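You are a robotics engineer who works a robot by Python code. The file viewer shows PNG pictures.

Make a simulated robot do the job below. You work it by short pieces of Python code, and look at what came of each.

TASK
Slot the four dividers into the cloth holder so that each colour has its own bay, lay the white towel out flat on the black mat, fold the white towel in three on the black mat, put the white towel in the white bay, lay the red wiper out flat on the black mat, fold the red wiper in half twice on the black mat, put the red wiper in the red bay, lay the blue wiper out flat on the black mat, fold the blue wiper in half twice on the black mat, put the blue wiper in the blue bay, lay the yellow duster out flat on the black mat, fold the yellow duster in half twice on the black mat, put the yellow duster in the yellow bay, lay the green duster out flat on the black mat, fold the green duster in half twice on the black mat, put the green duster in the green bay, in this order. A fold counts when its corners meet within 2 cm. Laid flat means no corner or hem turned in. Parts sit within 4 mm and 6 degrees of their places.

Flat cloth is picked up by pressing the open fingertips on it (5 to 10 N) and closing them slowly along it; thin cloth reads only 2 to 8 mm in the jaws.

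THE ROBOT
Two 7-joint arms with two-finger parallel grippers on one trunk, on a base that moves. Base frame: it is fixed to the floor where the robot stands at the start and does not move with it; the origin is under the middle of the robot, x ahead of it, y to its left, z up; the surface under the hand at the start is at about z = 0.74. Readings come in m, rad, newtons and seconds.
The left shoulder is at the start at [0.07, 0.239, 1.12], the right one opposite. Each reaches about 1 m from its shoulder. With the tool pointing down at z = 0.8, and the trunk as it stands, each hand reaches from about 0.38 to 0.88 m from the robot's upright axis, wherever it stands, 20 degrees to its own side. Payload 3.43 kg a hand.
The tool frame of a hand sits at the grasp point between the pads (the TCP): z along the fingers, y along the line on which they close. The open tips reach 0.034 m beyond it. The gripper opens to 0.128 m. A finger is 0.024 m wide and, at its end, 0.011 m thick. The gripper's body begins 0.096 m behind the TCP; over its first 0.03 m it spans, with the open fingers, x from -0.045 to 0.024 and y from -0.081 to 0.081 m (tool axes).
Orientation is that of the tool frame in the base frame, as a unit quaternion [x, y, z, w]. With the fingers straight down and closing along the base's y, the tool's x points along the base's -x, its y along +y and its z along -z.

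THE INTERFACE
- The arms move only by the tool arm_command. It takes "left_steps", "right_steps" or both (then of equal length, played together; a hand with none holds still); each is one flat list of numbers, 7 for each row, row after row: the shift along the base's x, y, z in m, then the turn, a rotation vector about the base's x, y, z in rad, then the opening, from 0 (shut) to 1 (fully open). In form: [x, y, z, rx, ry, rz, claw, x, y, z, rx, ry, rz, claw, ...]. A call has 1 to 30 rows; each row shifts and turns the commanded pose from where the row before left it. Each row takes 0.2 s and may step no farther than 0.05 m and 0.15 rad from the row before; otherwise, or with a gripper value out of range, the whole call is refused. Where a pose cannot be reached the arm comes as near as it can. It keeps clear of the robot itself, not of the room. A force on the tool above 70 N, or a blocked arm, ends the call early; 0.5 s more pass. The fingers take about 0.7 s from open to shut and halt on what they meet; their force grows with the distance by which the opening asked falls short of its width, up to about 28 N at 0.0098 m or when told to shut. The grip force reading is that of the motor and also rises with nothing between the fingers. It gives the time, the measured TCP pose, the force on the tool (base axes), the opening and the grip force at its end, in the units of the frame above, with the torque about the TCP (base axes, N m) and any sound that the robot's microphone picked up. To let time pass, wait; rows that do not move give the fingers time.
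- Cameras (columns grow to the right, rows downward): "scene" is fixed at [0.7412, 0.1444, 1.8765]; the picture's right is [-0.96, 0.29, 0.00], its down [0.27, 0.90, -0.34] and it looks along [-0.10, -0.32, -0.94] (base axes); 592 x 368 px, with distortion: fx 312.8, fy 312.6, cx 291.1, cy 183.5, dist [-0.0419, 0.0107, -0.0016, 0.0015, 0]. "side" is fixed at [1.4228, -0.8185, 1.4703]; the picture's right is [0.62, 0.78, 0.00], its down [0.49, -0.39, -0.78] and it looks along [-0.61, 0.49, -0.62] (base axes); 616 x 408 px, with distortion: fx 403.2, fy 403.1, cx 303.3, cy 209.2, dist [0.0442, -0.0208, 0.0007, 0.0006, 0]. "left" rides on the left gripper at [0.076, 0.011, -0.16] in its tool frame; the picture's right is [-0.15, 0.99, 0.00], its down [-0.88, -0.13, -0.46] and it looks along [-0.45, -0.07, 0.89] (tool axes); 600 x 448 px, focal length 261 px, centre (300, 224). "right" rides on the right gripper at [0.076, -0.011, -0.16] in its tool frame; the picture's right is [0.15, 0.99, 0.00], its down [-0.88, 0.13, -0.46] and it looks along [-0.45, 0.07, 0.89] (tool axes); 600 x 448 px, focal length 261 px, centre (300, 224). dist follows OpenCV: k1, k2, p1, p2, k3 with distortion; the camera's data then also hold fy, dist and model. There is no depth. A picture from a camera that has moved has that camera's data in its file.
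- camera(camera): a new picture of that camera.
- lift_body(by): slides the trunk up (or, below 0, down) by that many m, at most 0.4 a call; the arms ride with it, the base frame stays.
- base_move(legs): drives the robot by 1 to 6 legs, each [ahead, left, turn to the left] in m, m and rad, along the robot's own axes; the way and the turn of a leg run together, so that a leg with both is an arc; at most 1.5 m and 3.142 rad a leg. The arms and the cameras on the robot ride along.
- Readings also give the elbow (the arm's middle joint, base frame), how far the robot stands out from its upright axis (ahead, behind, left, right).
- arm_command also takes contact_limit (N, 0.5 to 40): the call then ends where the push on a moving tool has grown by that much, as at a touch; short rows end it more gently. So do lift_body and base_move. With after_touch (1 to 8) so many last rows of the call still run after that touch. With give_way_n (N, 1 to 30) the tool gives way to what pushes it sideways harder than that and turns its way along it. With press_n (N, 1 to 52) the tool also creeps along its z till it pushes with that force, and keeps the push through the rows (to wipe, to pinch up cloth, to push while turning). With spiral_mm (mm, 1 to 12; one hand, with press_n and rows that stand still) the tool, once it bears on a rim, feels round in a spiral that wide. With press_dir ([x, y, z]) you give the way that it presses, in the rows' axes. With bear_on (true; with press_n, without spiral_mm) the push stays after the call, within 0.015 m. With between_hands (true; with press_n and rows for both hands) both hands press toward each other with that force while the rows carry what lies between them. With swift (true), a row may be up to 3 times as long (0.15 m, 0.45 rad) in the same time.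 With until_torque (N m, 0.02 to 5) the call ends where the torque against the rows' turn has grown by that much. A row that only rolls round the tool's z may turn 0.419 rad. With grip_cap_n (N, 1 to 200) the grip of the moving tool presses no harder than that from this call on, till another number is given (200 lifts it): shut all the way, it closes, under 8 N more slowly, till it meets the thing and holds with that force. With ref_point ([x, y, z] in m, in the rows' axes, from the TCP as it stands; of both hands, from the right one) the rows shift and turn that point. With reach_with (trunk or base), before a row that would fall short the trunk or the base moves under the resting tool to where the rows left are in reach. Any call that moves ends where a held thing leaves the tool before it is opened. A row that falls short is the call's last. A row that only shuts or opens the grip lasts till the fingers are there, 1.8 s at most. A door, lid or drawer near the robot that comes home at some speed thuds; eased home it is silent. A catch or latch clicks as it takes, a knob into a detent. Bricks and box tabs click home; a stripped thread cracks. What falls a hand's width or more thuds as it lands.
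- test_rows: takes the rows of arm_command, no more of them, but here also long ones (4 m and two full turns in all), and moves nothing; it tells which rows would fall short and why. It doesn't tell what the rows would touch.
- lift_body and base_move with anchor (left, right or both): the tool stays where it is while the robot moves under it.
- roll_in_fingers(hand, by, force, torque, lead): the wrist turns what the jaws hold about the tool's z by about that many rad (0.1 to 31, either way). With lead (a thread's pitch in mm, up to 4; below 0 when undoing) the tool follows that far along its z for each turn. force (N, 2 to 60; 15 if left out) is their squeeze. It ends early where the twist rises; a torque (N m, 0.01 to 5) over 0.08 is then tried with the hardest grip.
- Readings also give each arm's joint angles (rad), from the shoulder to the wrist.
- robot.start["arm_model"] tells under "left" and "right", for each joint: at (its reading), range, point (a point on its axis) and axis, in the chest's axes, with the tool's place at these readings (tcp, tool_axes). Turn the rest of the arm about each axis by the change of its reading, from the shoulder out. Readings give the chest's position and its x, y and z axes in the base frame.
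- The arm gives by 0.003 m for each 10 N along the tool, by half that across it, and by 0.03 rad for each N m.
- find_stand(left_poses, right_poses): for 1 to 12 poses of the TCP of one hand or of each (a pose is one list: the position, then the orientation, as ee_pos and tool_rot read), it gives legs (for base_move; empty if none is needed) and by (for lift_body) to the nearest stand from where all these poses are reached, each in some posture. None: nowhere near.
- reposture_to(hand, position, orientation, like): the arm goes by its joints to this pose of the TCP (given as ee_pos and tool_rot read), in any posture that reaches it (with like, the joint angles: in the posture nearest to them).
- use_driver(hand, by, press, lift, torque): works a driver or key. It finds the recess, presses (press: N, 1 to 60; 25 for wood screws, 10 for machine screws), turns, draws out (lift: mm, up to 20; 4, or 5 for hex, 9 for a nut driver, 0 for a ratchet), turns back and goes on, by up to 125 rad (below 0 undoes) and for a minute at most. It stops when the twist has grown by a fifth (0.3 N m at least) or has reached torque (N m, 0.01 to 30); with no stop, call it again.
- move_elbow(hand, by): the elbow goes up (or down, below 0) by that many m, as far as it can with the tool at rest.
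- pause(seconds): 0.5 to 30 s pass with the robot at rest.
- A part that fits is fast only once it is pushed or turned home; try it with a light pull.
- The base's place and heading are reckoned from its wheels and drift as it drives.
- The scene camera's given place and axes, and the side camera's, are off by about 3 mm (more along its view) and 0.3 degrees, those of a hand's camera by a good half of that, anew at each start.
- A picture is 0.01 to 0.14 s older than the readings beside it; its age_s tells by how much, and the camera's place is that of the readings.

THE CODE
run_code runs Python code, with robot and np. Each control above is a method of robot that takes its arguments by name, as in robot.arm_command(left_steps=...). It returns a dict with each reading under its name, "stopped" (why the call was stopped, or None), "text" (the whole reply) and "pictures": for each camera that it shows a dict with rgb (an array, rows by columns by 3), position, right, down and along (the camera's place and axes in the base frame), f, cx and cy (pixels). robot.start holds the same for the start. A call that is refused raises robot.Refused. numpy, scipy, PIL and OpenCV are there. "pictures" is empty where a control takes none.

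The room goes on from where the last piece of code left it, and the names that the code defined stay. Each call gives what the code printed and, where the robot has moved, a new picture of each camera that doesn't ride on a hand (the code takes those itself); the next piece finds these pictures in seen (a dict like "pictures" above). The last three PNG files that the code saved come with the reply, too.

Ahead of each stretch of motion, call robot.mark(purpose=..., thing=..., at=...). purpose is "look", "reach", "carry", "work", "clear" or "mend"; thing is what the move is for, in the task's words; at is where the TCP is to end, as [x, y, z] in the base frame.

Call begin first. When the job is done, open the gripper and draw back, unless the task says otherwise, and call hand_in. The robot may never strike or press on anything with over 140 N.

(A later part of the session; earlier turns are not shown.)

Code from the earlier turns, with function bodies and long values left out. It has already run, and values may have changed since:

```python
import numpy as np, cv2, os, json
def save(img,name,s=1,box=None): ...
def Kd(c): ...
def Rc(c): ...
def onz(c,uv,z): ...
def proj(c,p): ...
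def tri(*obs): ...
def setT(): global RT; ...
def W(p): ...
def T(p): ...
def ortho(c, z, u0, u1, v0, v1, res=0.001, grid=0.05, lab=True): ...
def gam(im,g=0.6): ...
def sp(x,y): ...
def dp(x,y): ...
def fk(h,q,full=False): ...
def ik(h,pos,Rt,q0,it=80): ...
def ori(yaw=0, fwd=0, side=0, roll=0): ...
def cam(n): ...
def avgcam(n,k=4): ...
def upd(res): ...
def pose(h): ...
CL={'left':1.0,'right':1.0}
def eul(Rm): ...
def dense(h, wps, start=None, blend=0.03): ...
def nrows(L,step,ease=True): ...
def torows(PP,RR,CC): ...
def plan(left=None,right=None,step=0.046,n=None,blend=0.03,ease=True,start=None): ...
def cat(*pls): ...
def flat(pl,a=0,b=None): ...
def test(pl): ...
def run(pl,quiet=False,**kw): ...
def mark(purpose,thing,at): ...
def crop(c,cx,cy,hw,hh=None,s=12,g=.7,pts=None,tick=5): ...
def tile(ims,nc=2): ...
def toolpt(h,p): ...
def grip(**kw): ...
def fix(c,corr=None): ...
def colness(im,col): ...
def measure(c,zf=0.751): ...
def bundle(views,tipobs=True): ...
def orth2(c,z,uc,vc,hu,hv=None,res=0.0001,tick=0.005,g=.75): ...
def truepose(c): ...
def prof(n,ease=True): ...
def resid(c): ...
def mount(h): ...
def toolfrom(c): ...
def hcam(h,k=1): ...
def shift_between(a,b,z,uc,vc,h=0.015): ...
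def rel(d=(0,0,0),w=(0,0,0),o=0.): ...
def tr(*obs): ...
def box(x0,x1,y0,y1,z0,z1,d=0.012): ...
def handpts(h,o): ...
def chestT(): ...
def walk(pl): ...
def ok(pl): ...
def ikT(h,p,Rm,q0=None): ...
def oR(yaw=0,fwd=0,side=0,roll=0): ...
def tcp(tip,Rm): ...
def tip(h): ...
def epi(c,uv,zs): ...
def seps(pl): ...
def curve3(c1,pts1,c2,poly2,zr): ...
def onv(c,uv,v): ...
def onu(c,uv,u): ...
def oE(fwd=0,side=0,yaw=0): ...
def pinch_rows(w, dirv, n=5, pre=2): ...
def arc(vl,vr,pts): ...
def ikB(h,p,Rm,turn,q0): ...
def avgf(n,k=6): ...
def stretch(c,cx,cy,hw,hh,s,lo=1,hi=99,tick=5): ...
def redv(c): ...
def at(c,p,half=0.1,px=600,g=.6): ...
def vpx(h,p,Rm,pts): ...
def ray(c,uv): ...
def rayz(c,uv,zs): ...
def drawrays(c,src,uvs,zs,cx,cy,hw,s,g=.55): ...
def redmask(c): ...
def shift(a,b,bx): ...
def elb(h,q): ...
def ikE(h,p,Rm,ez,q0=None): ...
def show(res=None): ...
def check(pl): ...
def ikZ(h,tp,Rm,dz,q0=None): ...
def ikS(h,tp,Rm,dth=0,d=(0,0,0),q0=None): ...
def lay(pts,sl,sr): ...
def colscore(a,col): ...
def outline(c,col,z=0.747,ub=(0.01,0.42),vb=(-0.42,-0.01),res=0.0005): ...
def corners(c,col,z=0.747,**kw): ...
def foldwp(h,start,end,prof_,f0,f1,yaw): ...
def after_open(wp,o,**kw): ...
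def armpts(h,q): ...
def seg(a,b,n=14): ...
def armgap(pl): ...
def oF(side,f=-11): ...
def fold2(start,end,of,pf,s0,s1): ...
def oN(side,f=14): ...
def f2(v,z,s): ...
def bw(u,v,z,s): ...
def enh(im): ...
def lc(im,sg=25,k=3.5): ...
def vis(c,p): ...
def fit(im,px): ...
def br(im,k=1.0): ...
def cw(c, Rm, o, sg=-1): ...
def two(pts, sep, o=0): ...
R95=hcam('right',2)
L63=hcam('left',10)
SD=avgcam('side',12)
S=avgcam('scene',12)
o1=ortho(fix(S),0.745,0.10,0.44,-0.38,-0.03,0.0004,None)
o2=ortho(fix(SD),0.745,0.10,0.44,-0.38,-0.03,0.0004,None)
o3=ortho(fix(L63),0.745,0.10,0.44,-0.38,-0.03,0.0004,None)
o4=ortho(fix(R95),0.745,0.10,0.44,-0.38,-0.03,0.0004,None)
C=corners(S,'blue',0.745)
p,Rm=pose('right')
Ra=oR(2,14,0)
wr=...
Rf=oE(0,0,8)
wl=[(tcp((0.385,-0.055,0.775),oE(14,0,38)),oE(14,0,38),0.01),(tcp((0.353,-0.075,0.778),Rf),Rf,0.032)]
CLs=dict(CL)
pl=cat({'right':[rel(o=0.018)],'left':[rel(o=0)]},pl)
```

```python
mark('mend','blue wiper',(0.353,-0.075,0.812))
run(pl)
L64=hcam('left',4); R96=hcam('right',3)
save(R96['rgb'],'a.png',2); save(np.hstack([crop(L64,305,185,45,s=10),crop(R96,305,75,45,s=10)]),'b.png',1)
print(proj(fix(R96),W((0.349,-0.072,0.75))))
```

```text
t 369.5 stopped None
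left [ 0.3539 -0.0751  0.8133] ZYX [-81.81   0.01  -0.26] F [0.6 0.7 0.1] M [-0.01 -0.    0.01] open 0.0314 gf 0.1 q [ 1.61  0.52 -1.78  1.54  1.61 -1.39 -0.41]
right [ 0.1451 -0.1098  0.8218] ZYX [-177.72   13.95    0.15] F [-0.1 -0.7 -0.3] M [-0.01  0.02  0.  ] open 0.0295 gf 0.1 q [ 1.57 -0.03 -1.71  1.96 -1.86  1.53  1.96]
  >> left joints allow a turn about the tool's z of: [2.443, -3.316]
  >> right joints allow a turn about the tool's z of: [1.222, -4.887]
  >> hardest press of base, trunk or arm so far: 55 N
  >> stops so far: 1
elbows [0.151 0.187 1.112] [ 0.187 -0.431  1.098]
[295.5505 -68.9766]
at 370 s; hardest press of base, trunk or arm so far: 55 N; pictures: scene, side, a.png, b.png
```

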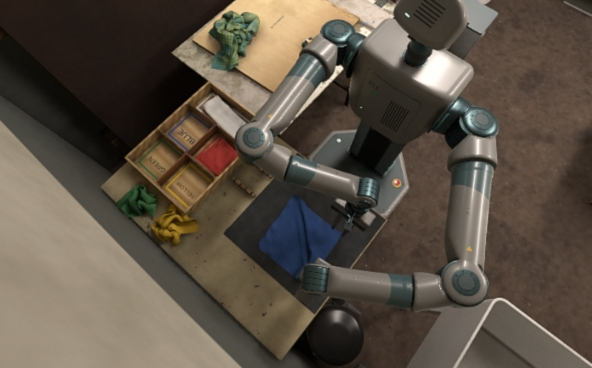

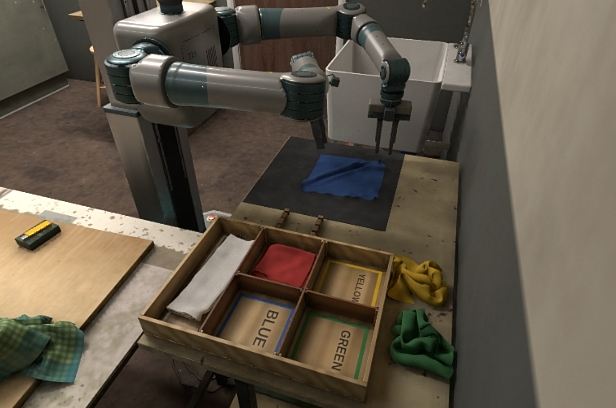

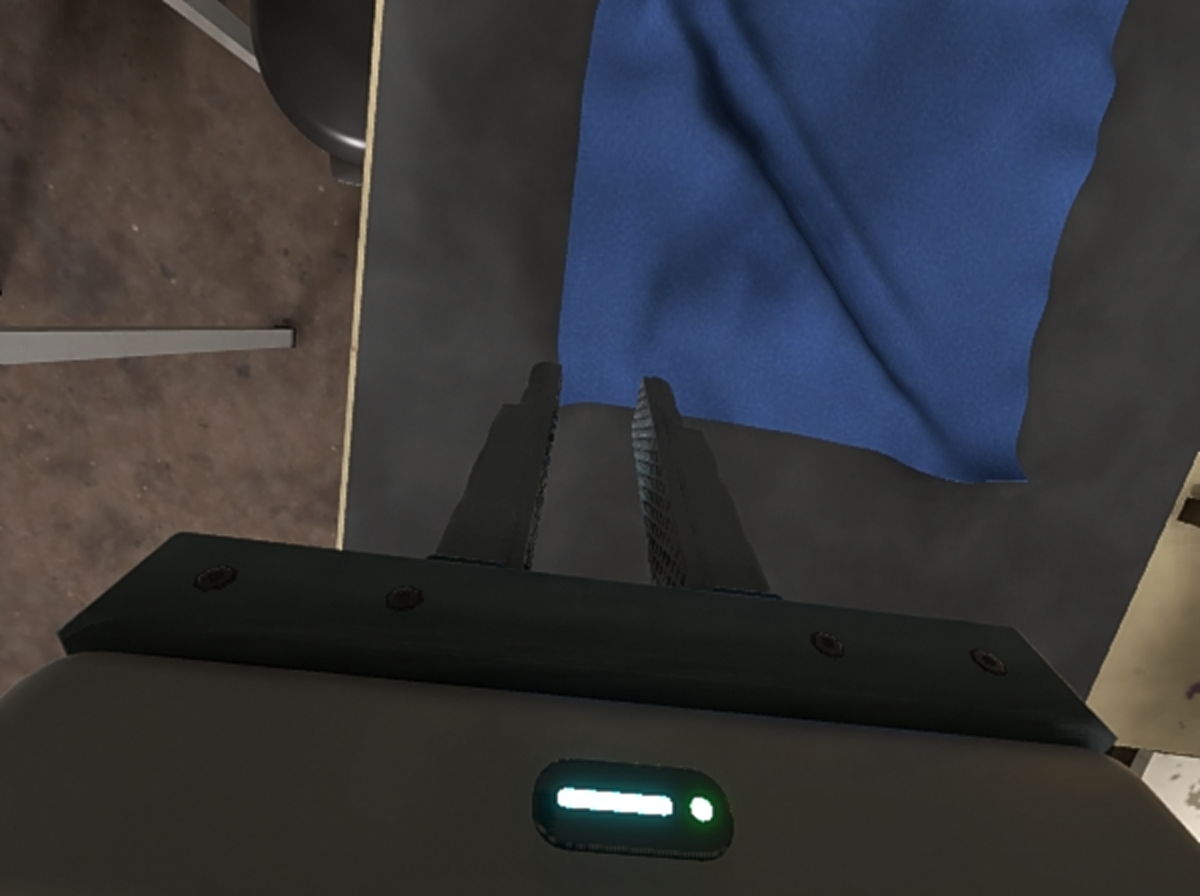

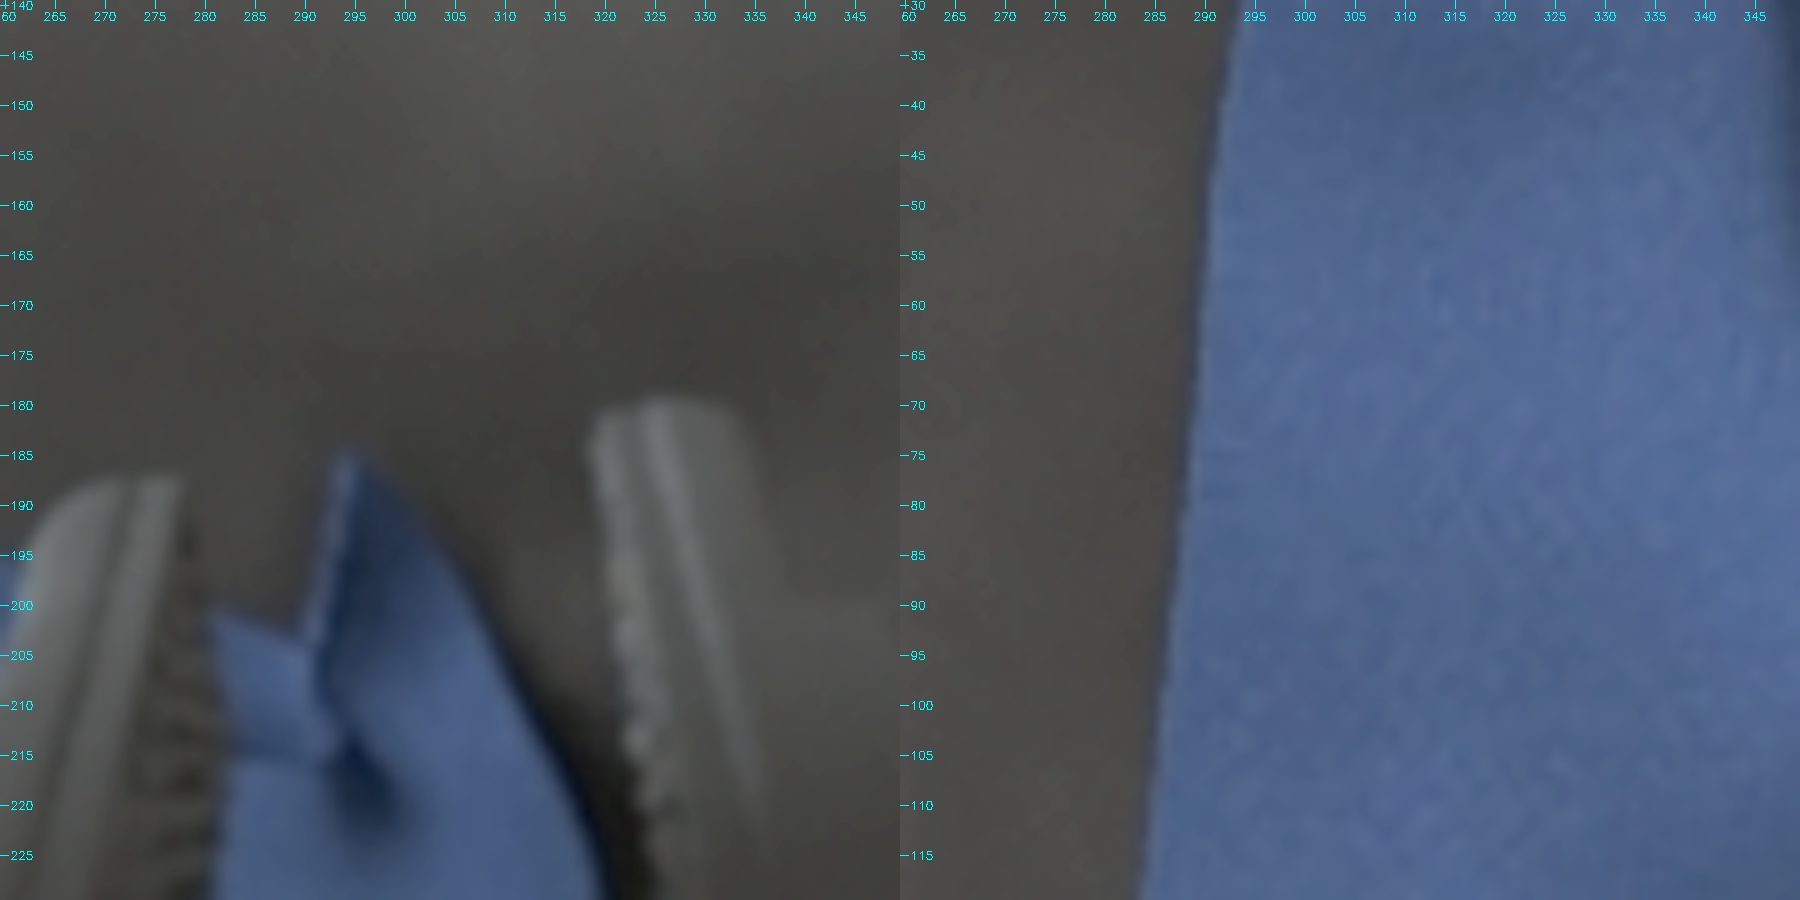

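```python
print('tip',tr((L63,(244,190.3)),(L64,(294.5,185))),'knot',tr((L63,(222.5,209.5)),(L64,(290,204))),'dimple',tr((L63,(221.5,231)),(L64,(296,219))))
print([T(onz(fix(L64),uv,0.75)) for uv in ((294.5,185),(290,204),(281,200.5),(305,196),(311,208),(319.5,226))])
save(crop(R96,295,195,35,s=14),'a.png',1)
print([T(onz(fix(R96),uv,0.745)) for uv in ((279,203),(280,180),(283,125),(300,201.5),(316,203))])
```

```text
tip (array([ 0.3495, -0.0718,  0.7498]), [0.37, 0.29]) knot (array([ 0.3451, -0.0923,  0.7452]), [0.13, 0.1]) dimple (array([ 0.3508, -0.1045,  0.7526]), [0.4, 0.31])
[array([ 0.3496, -0.072 ,  0.75  ]), array([ 0.3453, -0.0902,  0.75  ]), array([ 0.3372, -0.0867,  0.75  ]), array([ 0.359 , -0.0824,  0.75  ]), array([ 0.3646, -0.0942,  0.75  ]), array([ 0.373, -0.113,  0.75 ])]
[array([ 0.1395, -0.0946,  0.745 ]), array([ 0.1613, -0.0918,  0.745 ]), array([ 0.2102, -0.0862,  0.745 ]), array([ 0.1446, -0.1143,  0.745 ]), array([ 0.146 , -0.1299,  0.745 ])]
at 370 s; hardest press of base, trunk or arm so far: 55 N; pictures: a.png
```

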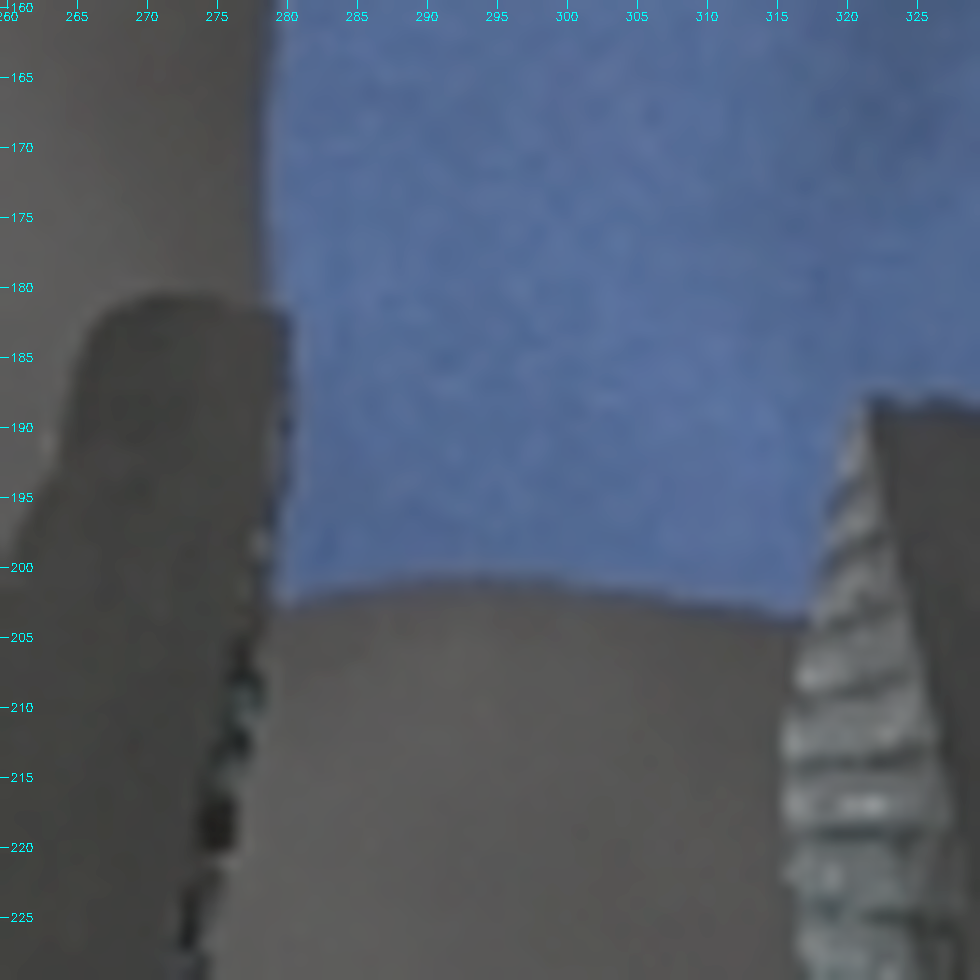

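```python
Rf=oE(0,0,6)
pl=plan(left=[(tcp((0.3525,-0.0745,0.756),Rf),Rf,0.025),(tcp((0.3525,-0.0745,0.7435),Rf),Rf,0.025)],step=0.016,blend=0.004)
pl['left']=[list(r) for r in pl['left']]+[rel(o=0.025),rel(o=0.016),rel(o=0.008),rel(o=0),rel(o=0)]
if ok(pl):
    mark('mend','blue wiper',(0.3525,-0.0745,0.7775))
    run(pl); print(tip('left'))
L65=hcam('left',4); save(crop(L65,300,205,45,s=12),'b.png',1)
```

```text
hands apart (0.066, 0) max u {'left': 0.443, 'right': 0.206} body z {'left': 0.874, 'right': 0.904} finger z {'left': 0.744, 'right': 0.786}
 | left elbow z>=1.09 margin (0.62, 6) q [ 1.56  0.51 -1.8   1.52  1.57 -1.34 -0.45]
rows 8 | every row is in reach
t 376.7 stopped None
left [ 0.3531 -0.073   0.7773] ZYX [-83.81  -0.31   0.15] F [1.  0.2 0. ] M [ 0.02  0.02 -0.01] open 0.0021 gf 1.8 q [ 1.56  0.52 -1.78  1.54  1.56 -1.34 -0.44]
right [ 0.1451 -0.1099  0.8218] ZYX [-177.72   13.95    0.15] F [ 0.4 -0.1 -0.4] M [ 0.05 -0.02 -0.01] open 0.0295 gf 0.1 q [ 1.57 -0.03 -1.71  1.96 -1.86  1.53  1.96]
  >> left joints allow a turn about the tool's z of: [2.443, -3.316]
  >> hardest press of base, trunk or arm so far: 55 N
  >> stops so far: 1
elbows [0.15  0.189 1.091] [ 0.187 -0.431  1.098]
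[ 0.3532 -0.0732  0.7433]
at 377 s; hardest press of base, trunk or arm so far: 55 N; pictures: scene, side, b.png
```

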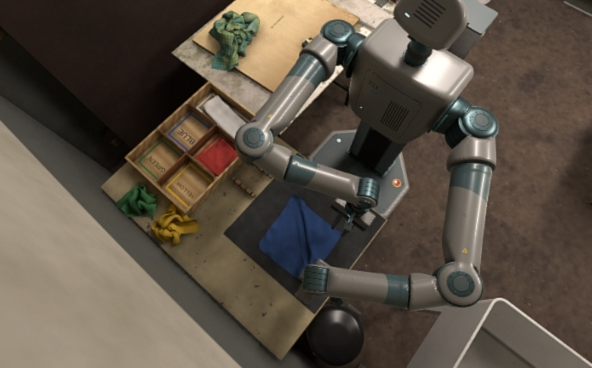

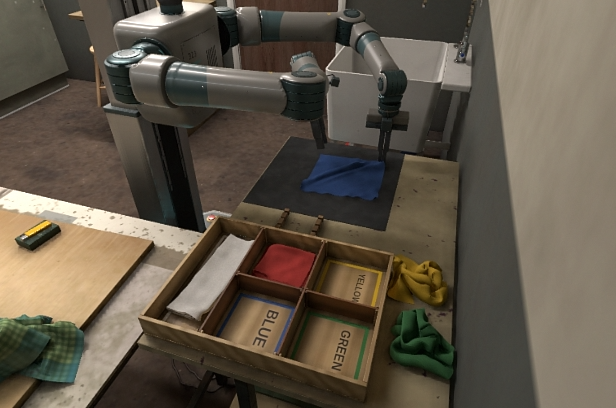

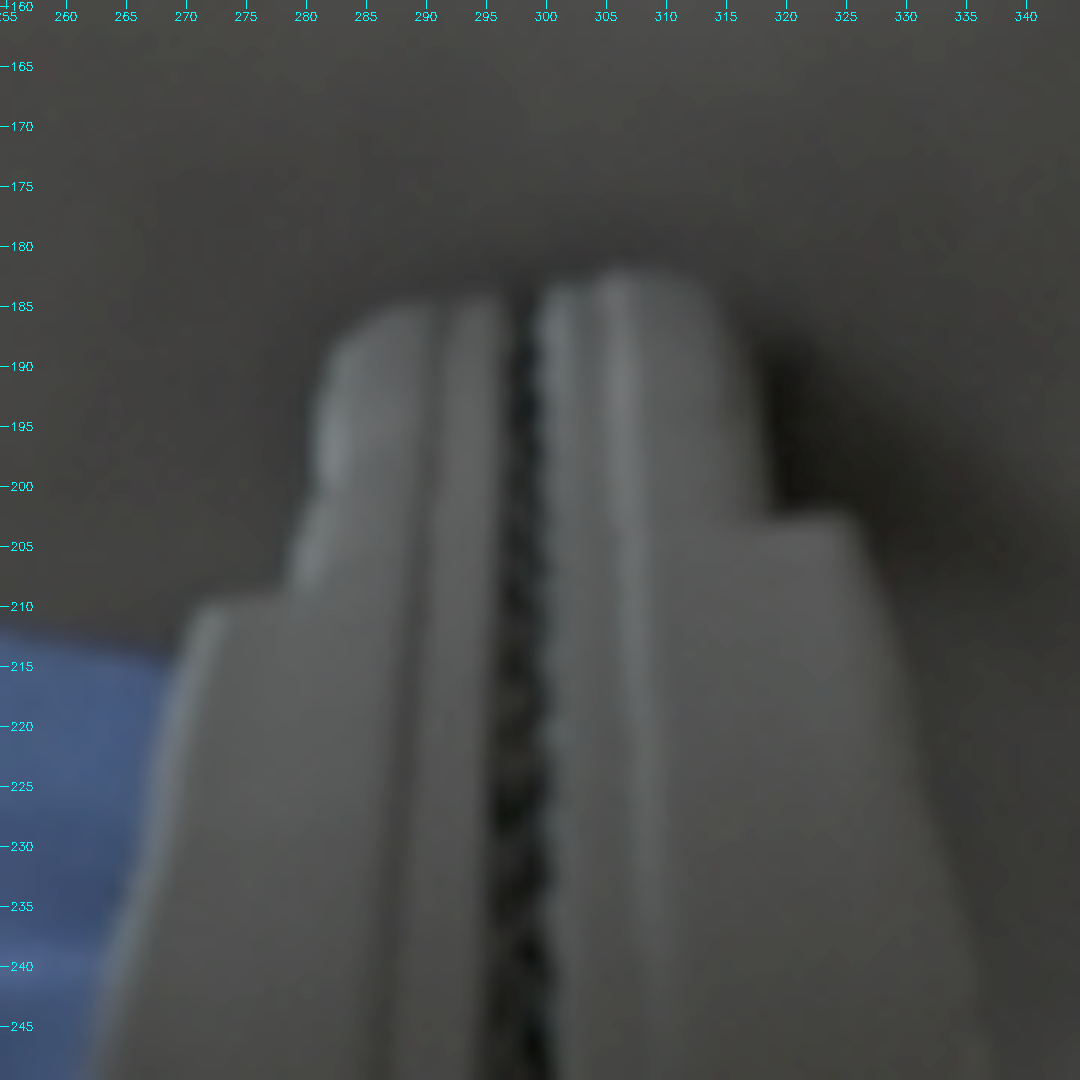

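```python
Ra=oR(6,0,-1.2)
wl=[(tcp((0.3532,-0.0732,0.752),oE(-3,0,6)),oE(-3,0,6),0),(tcp((0.353,-0.074,0.762),oE(-16,0,4)),oE(-16,0,4),0)]
wr=[(tcp((0.157,-0.105,0.775),oR(4,7,-1)),oR(4,7,-1),0.030),(tcp((0.158,-0.1035,0.757),Ra),Ra,0.030)]
pl=plan(left=wl,right=wr,step=0.02,blend=0.005)
print(armgap(pl))
if ok(pl):
    mark('mend','blue wiper',(0.158,-0.103,0.791))
    run(pl)
L66=hcam('left',3); R97=hcam('right',3)
save(R97['rgb'],'a.png',2); save(np.hstack([crop(L66,300,205,45,s=10),crop(R97,300,195,45,s=10)]),'b.png',1)
```

```text
[0.227 0.226 0.221 0.214 0.207 0.199 0.195]
hands apart (0.059, 6) max u {'left': 0.492, 'right': 0.259} body z {'left': 0.864, 'right': 0.885} finger z {'left': 0.743, 'right': 0.756}
 | left elbow z>=1.08 margin (0.43, 6) q [ 1.54  0.39 -1.74  1.17  1.82 -1.57 -0.74] | right elbow z>=1.06 margin (0.38, 2) q [ 1.49 -0.02 -1.69  1.73 -1.67  1.49  1.64]
rows 6 | every row is in reach
t 378.4 stopped None
left [ 0.3621 -0.0748  0.7944] ZYX [-86.34   0.13 -16.  ] F [ 0.1  0.5 -0.1] M [ 0.01 -0.01  0.02] open 0.0021 gf 1.7 q [ 1.54  0.4  -1.75  1.19  1.82 -1.57 -0.73]
right [ 0.1597 -0.1037  0.7895] ZYX [-173.88   -0.06    1.19] F [-0.4 -0.3  0.1] M [ 0.03 -0.01 -0.01] open 0.0295 gf 0.0 q [ 1.49 -0.02 -1.69  1.73 -1.67  1.49  1.65]
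  >> left joints allow a turn about the tool's z of: [2.269, -3.84]
  >> right joints allow a turn about the tool's z of: [1.396, -4.538]
  >> hardest press of base, trunk or arm so far: 55 N
  >> stops so far: 1
elbows [0.164 0.14  1.087] [ 0.186 -0.435  1.068]
at 378 s; hardest press of base, trunk or arm so far: 55 N; pictures: scene, side, a.png, b.png
```

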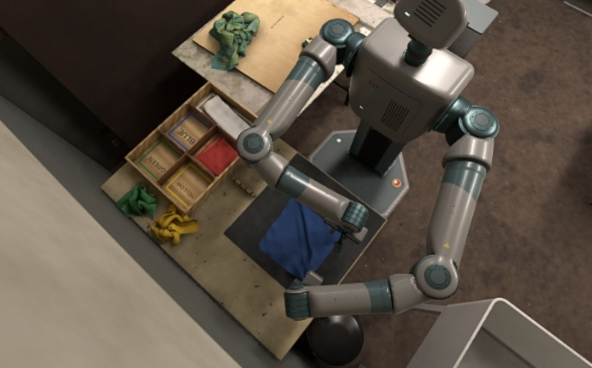

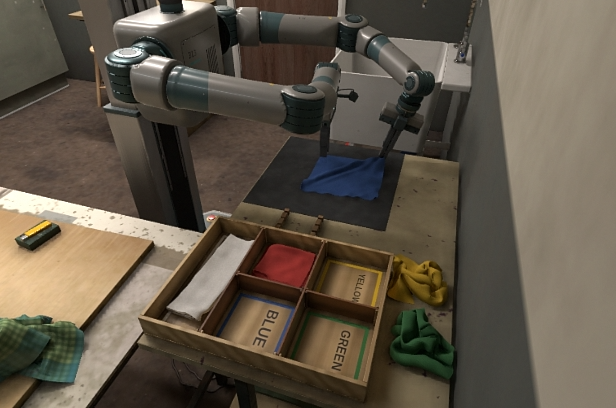

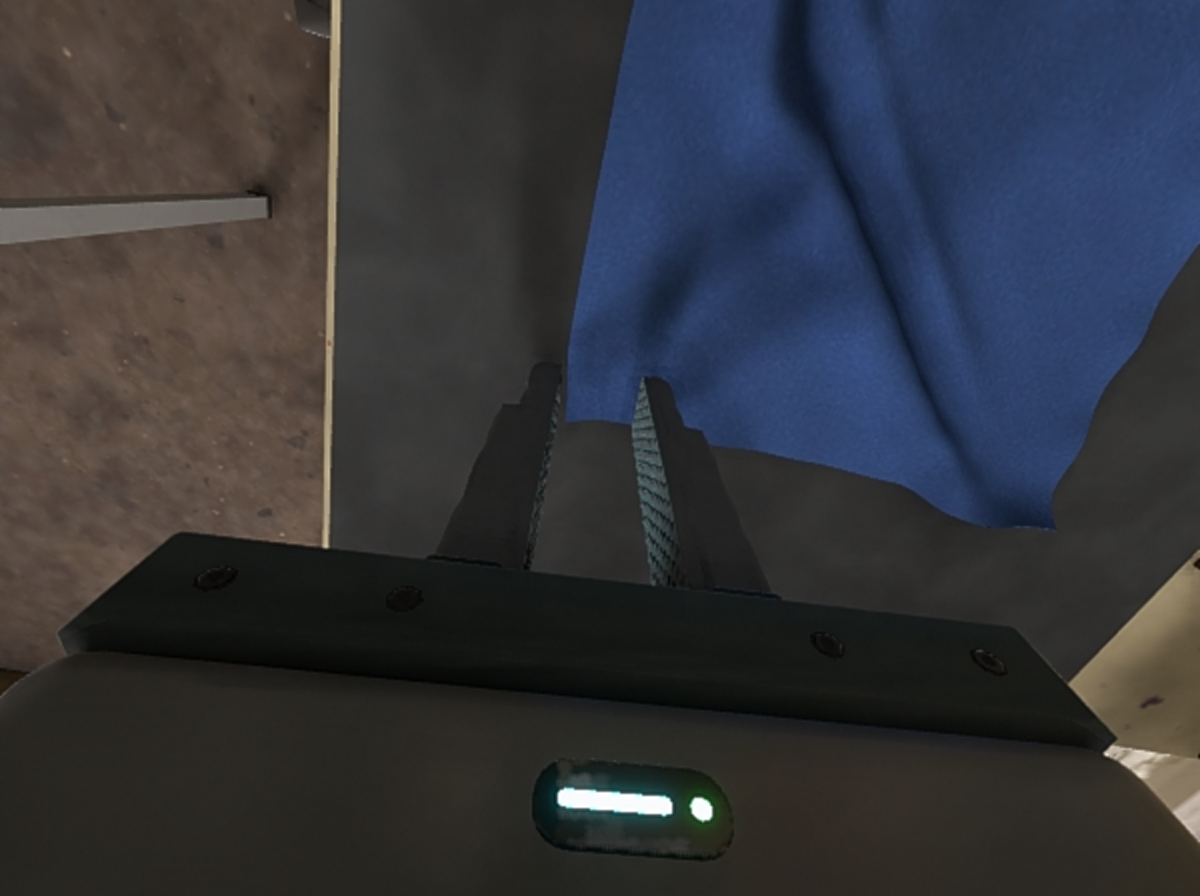

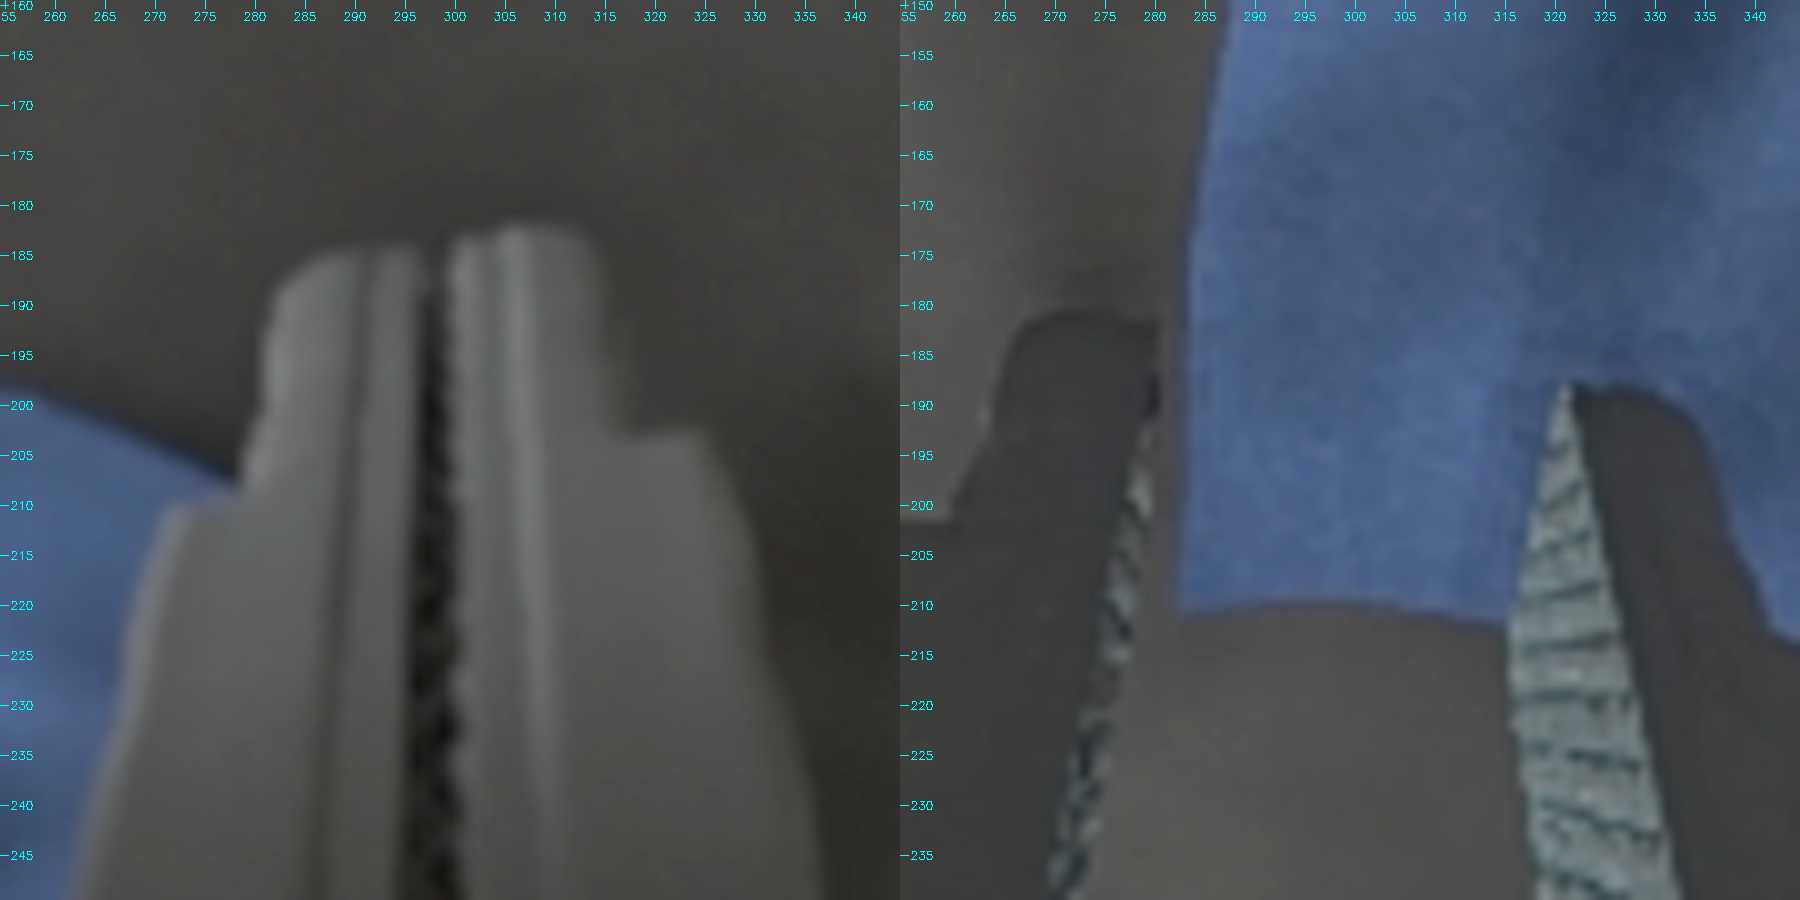

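```python
hp=[T(onz(fix(R97),uv,0.744)) for uv in ((282.5,210.5),(283.3,180),(297,209.5),(315,212.5))]; print(hp)
Ra=oR(6,0,-1.0); y=Ra[:,1]; print(y)
vh=np.interp(0.159,[hp[0][0],hp[1][0]],[hp[0][1],hp[1][1]]); print(vh)
tg=np.array([0.160,vh+0.004-0.015,0.746])
pl=plan(right=[(tcp(tg,Ra),Ra,0.030)],n=3)
mark('mend','blue wiper',(0.16,tg[1],0.777))
run(pl,quiet=True)
r=run({'right':[rel(o=0.030)]*3},press_n=6.5); print(tip('right'))
R98=hcam('right',3); save(crop(R98,300,195,45,s=10),'b.png',1)
```

```text
[array([ 0.1404, -0.0953,  0.744 ]), array([ 0.1672, -0.0898,  0.744 ]), array([ 0.1444, -0.1072,  0.744 ]), array([ 0.1455, -0.1231,  0.744 ])]
[ 0.1045 -0.9944  0.0175]
-0.09148184119314193
t 380.3 stopped None
left [ 0.3616 -0.0751  0.7951] ZYX [-86.46   0.22 -16.04] F [-0.1 -0.  -0.1] M [-0.03 -0.01 -0.01] open 0.0021 gf 2.6 q [ 1.54  0.4  -1.75  1.2   1.82 -1.57 -0.73]
right [ 0.1594 -0.1015  0.7769] ZYX [-173.88    0.04    1.23] F [0.6 0.7 6.1] M [-0.09 -0.05  0.04] open 0.0295 gf 0.1 q [ 1.47 -0.03 -1.7   1.72 -1.7   1.48  1.65]
  >> right joints allow a turn about the tool's z of: [1.396, -4.538]
  >> hardest press of base, trunk or arm so far: 55 N
  >> stops so far: 1
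elbows [0.167 0.142 1.087] [ 0.183 -0.431  1.058]
[ 0.1595 -0.1023  0.7429]
at 380 s; hardest press of base, trunk or arm so far: 55 N; pictures: scene, side, b.png
```

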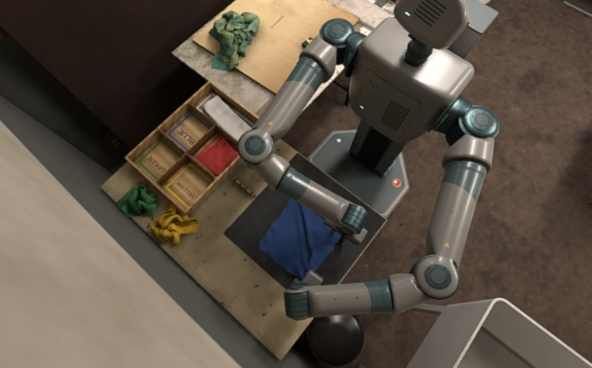

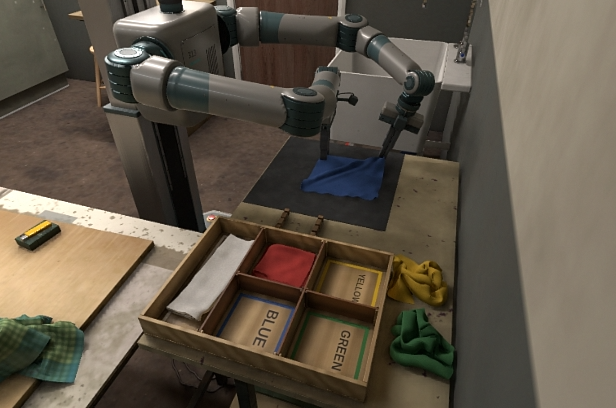

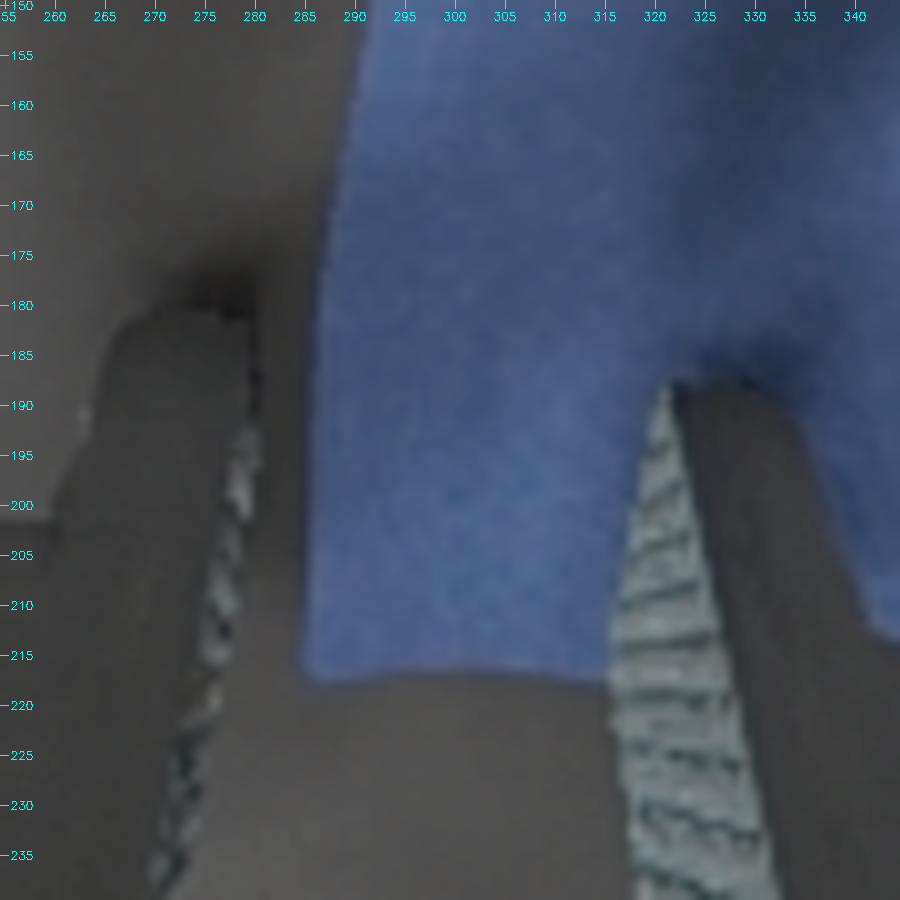

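```python
p,Rm=pose('right'); y=Rm[:,1].copy(); y[2]=0; y/=np.linalg.norm(y)
r=run({'right':pinch_rows(0.030,-y,n=6,pre=0)},press_n=7)
r=run({'right':[rel((0,0,0.0035),o=0)]*5}); print(tip('right'),tip('left'))
R99=hcam('right',3); save(crop(R99,300,195,60,s=8),'b.png',1)
```

```text
t 386.9 stopped None
left [ 0.3617 -0.0753  0.7951] ZYX [-86.46   0.22 -16.04] F [-0.9  0.7 -0.3] M [-0.03 -0.01 -0.01] open 0.0021 gf 1.6 q [ 1.54  0.4  -1.75  1.19  1.82 -1.57 -0.73]
right [ 0.1579 -0.0909  0.778 ] ZYX [-173.99    0.26    1.31] F [ 0.2 -2.1  8.1] M [-0.16  0.05  0.  ] open 0.0051 gf 2.7 q [ 1.47 -0.06 -1.7   1.69 -1.7   1.48  1.65]
  >> right joints allow a turn about the tool's z of: [1.396, -4.538]
  >> hardest press of base, trunk or arm so far: 55 N
  >> stops so far: 1
elbows [0.169 0.141 1.087] [ 0.182 -0.421  1.058]
t 388.3 stopped None
left [ 0.3618 -0.0751  0.795 ] ZYX [-86.22   0.35 -16.09] F [0.3 0.1 0.1] M [0.03 0.01 0.02] open 0.0021 gf 1.8 q [ 1.54  0.4  -1.75  1.2   1.82 -1.57 -0.73]
right [ 0.1575 -0.0885  0.7913] ZYX [-173.99   -0.02    1.09] F [-0.5  0.3  0.6] M [-0.01 -0.02 -0.04] open 0.0013 gf 28.0 q [ 1.48 -0.05 -1.68  1.7  -1.67  1.49  1.65]
  >> right joints allow a turn about the tool's z of: [1.396, -4.538]
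  >> hardest press of base, trunk or arm so far: 55 N
  >> stops so far: 1
elbows [0.169 0.14  1.088] [ 0.182 -0.421  1.064]
[ 0.1575 -0.0892  0.7573] [ 0.3524 -0.0755  0.7623]
at 388 s; hardest press of base, trunk or arm so far: 55 N; pictures: scene, side, b.png
```

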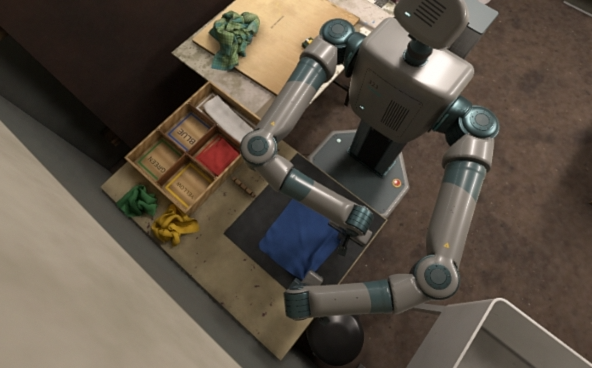

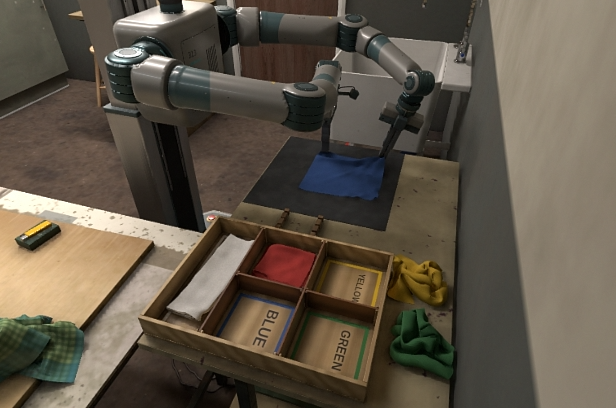

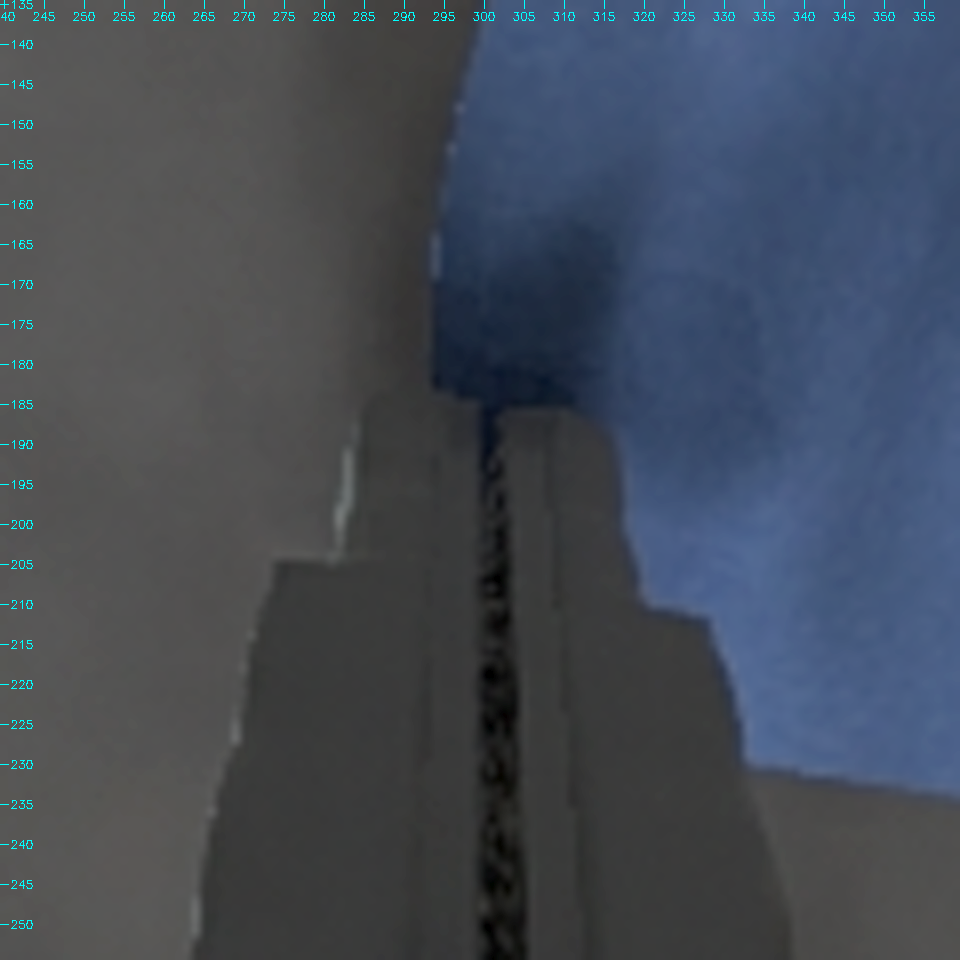

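```python
Rn=ori(0,-6,0,-172)
wl=[(tcp((0.364,-0.080,0.762),ori(0,-11,0,-130)),ori(0,-11,0,-130),0),(tcp((0.366,-0.088,0.760),Rn),Rn,0)]
pl=plan(left=wl,step=0.03,blend=0.003)
if ok(pl):
    mark('mend','blue wiper',(0.37,-0.088,0.794))
    run(pl,grip_cap_n=26)
print(tip('left'))
L67=hcam('left',3); SD=avgcam('side',6)
save(L67['rgb'],'a.png',2); save(at(SD,(0.28,-0.18,0.745),0.17,900),'b.png',1)
```

```text
hands apart (0.045, 6) max u {'left': 0.504, 'right': 0.258} body z {'left': 0.864, 'right': 0.886} finger z {'left': 0.758, 'right': 0.757}
 | left elbow z>=1.08 margin (0.43, 6) q [ 1.52  0.43 -1.7   1.33  1.65 -1.48 -2.1 ]
rows 19 | every row is in reach
t 392.4 stopped None
left [ 0.3693 -0.0867  0.7935] ZYX [-171.95   -6.32   -0.8 ] F [ 0.4  0.2 -0.2] M [ 0.01  0.03 -0.01] open 0.0017 gf 1.3 q [ 1.53  0.44 -1.69  1.35  1.65 -1.49 -2.09]
right [ 0.1573 -0.0885  0.7915] ZYX [-173.99   -0.02    1.09] F [ 0.9 -0.   0.3] M [-0.   -0.02 -0.01] open 0.0013 gf 27.9 q [ 1.49 -0.05 -1.68  1.7  -1.67  1.5   1.65]
  >> left joints allow a turn about the tool's z of: [0.873, -5.061]
  >> hardest press of base, trunk or arm so far: 55 N
  >> stops so far: 1
elbows [0.161 0.156 1.081] [ 0.184 -0.42   1.064]
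[ 0.3655 -0.0867  0.7597]
at 393 s; hardest press of base, trunk or arm so far: 55 N; pictures: scene, side, a.png, b.png
```

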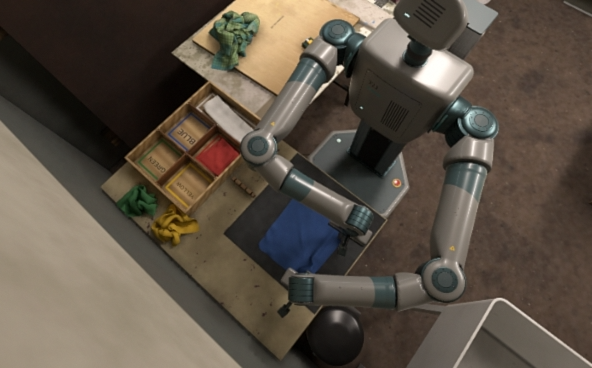

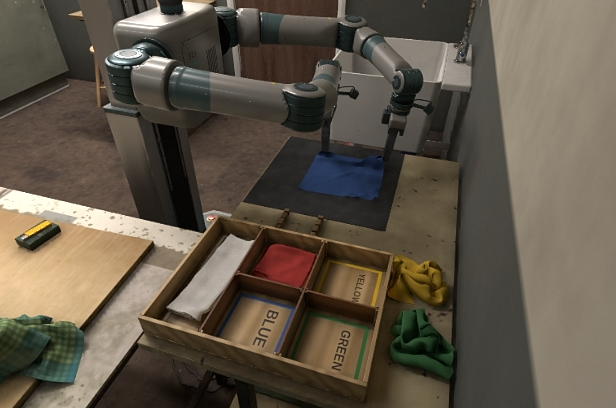

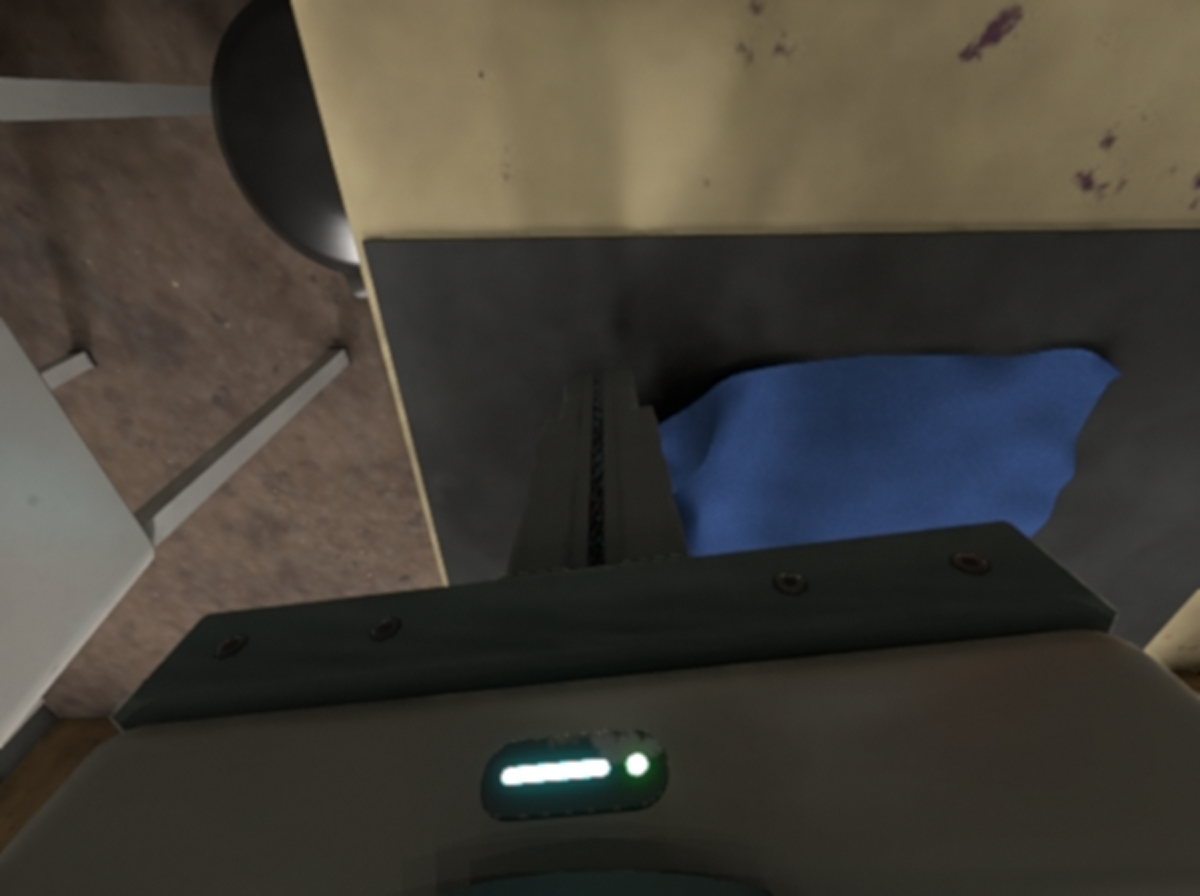

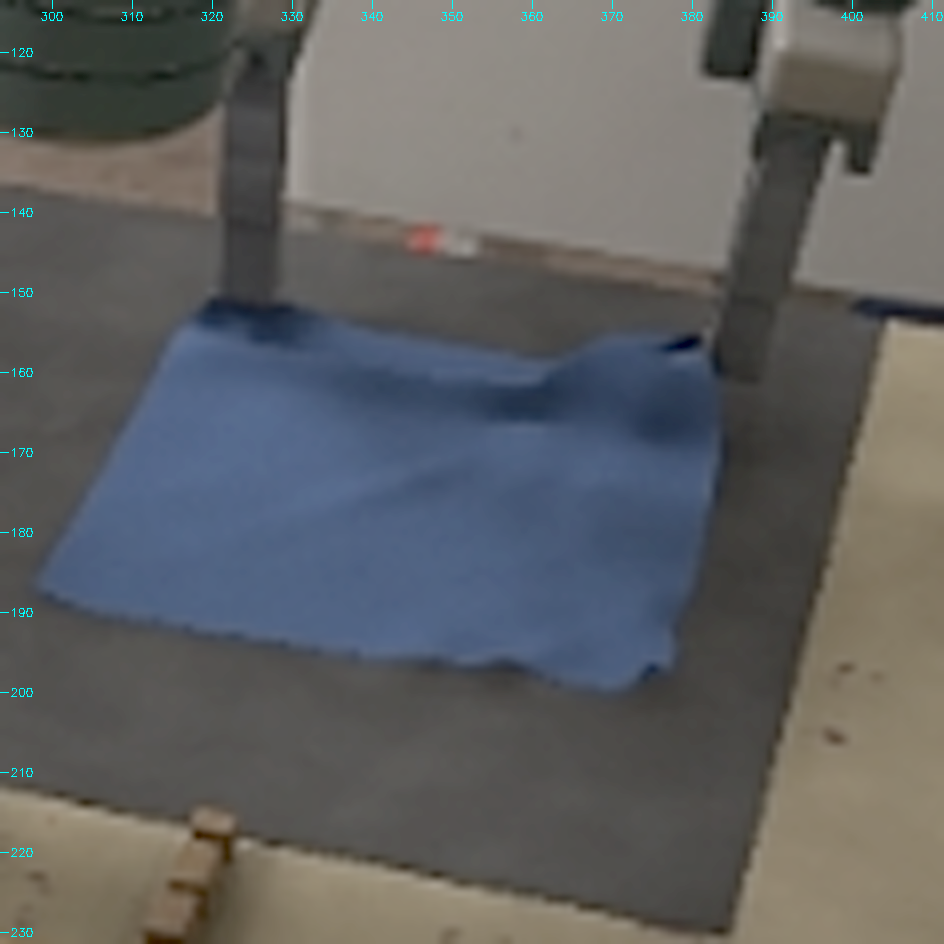

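```python
mark('mend','blue wiper',(0.39,-0.087,0.794))
r=run({'left':[rel((0.003,0,0),o=0)]*8},contact_limit=2.5,grip_cap_n=200)
print(tip('left'))
L68=hcam('left',3); SD=avgcam('side',6)
save(L68['rgb'],'a.png',2); save(at(SD,(0.28,-0.18,0.745),0.17,900),'b.png',1)
```

```text
t 394.5 stopped None
left [ 0.3938 -0.0865  0.793 ] ZYX [-171.84   -6.42   -0.84] F [-0.5 -0.2 -0.5] M [-0.01  0.03  0.01] open 0.0017 gf 1.6 q [ 1.52  0.4  -1.68  1.23  1.65 -1.5  -2.17]
right [ 0.1573 -0.0885  0.7915] ZYX [-173.99   -0.02    1.09] F [0.5 0.  0.7] M [-0.01 -0.04 -0.01] open 0.0013 gf 28.2 q [ 1.49 -0.05 -1.68  1.7  -1.67  1.5   1.65]
  >> left joints allow a turn about the tool's z of: [0.698, -5.236]
  >> hardest press of base, trunk or arm so far: 55 N
  >> stops so far: 1
elbows [0.169 0.139 1.077] [ 0.185 -0.419  1.065]
[ 0.39   -0.0865  0.7592]
at 395 s; hardest press of base, trunk or arm so far: 55 N; pictures: scene, side, a.png, b.png
```

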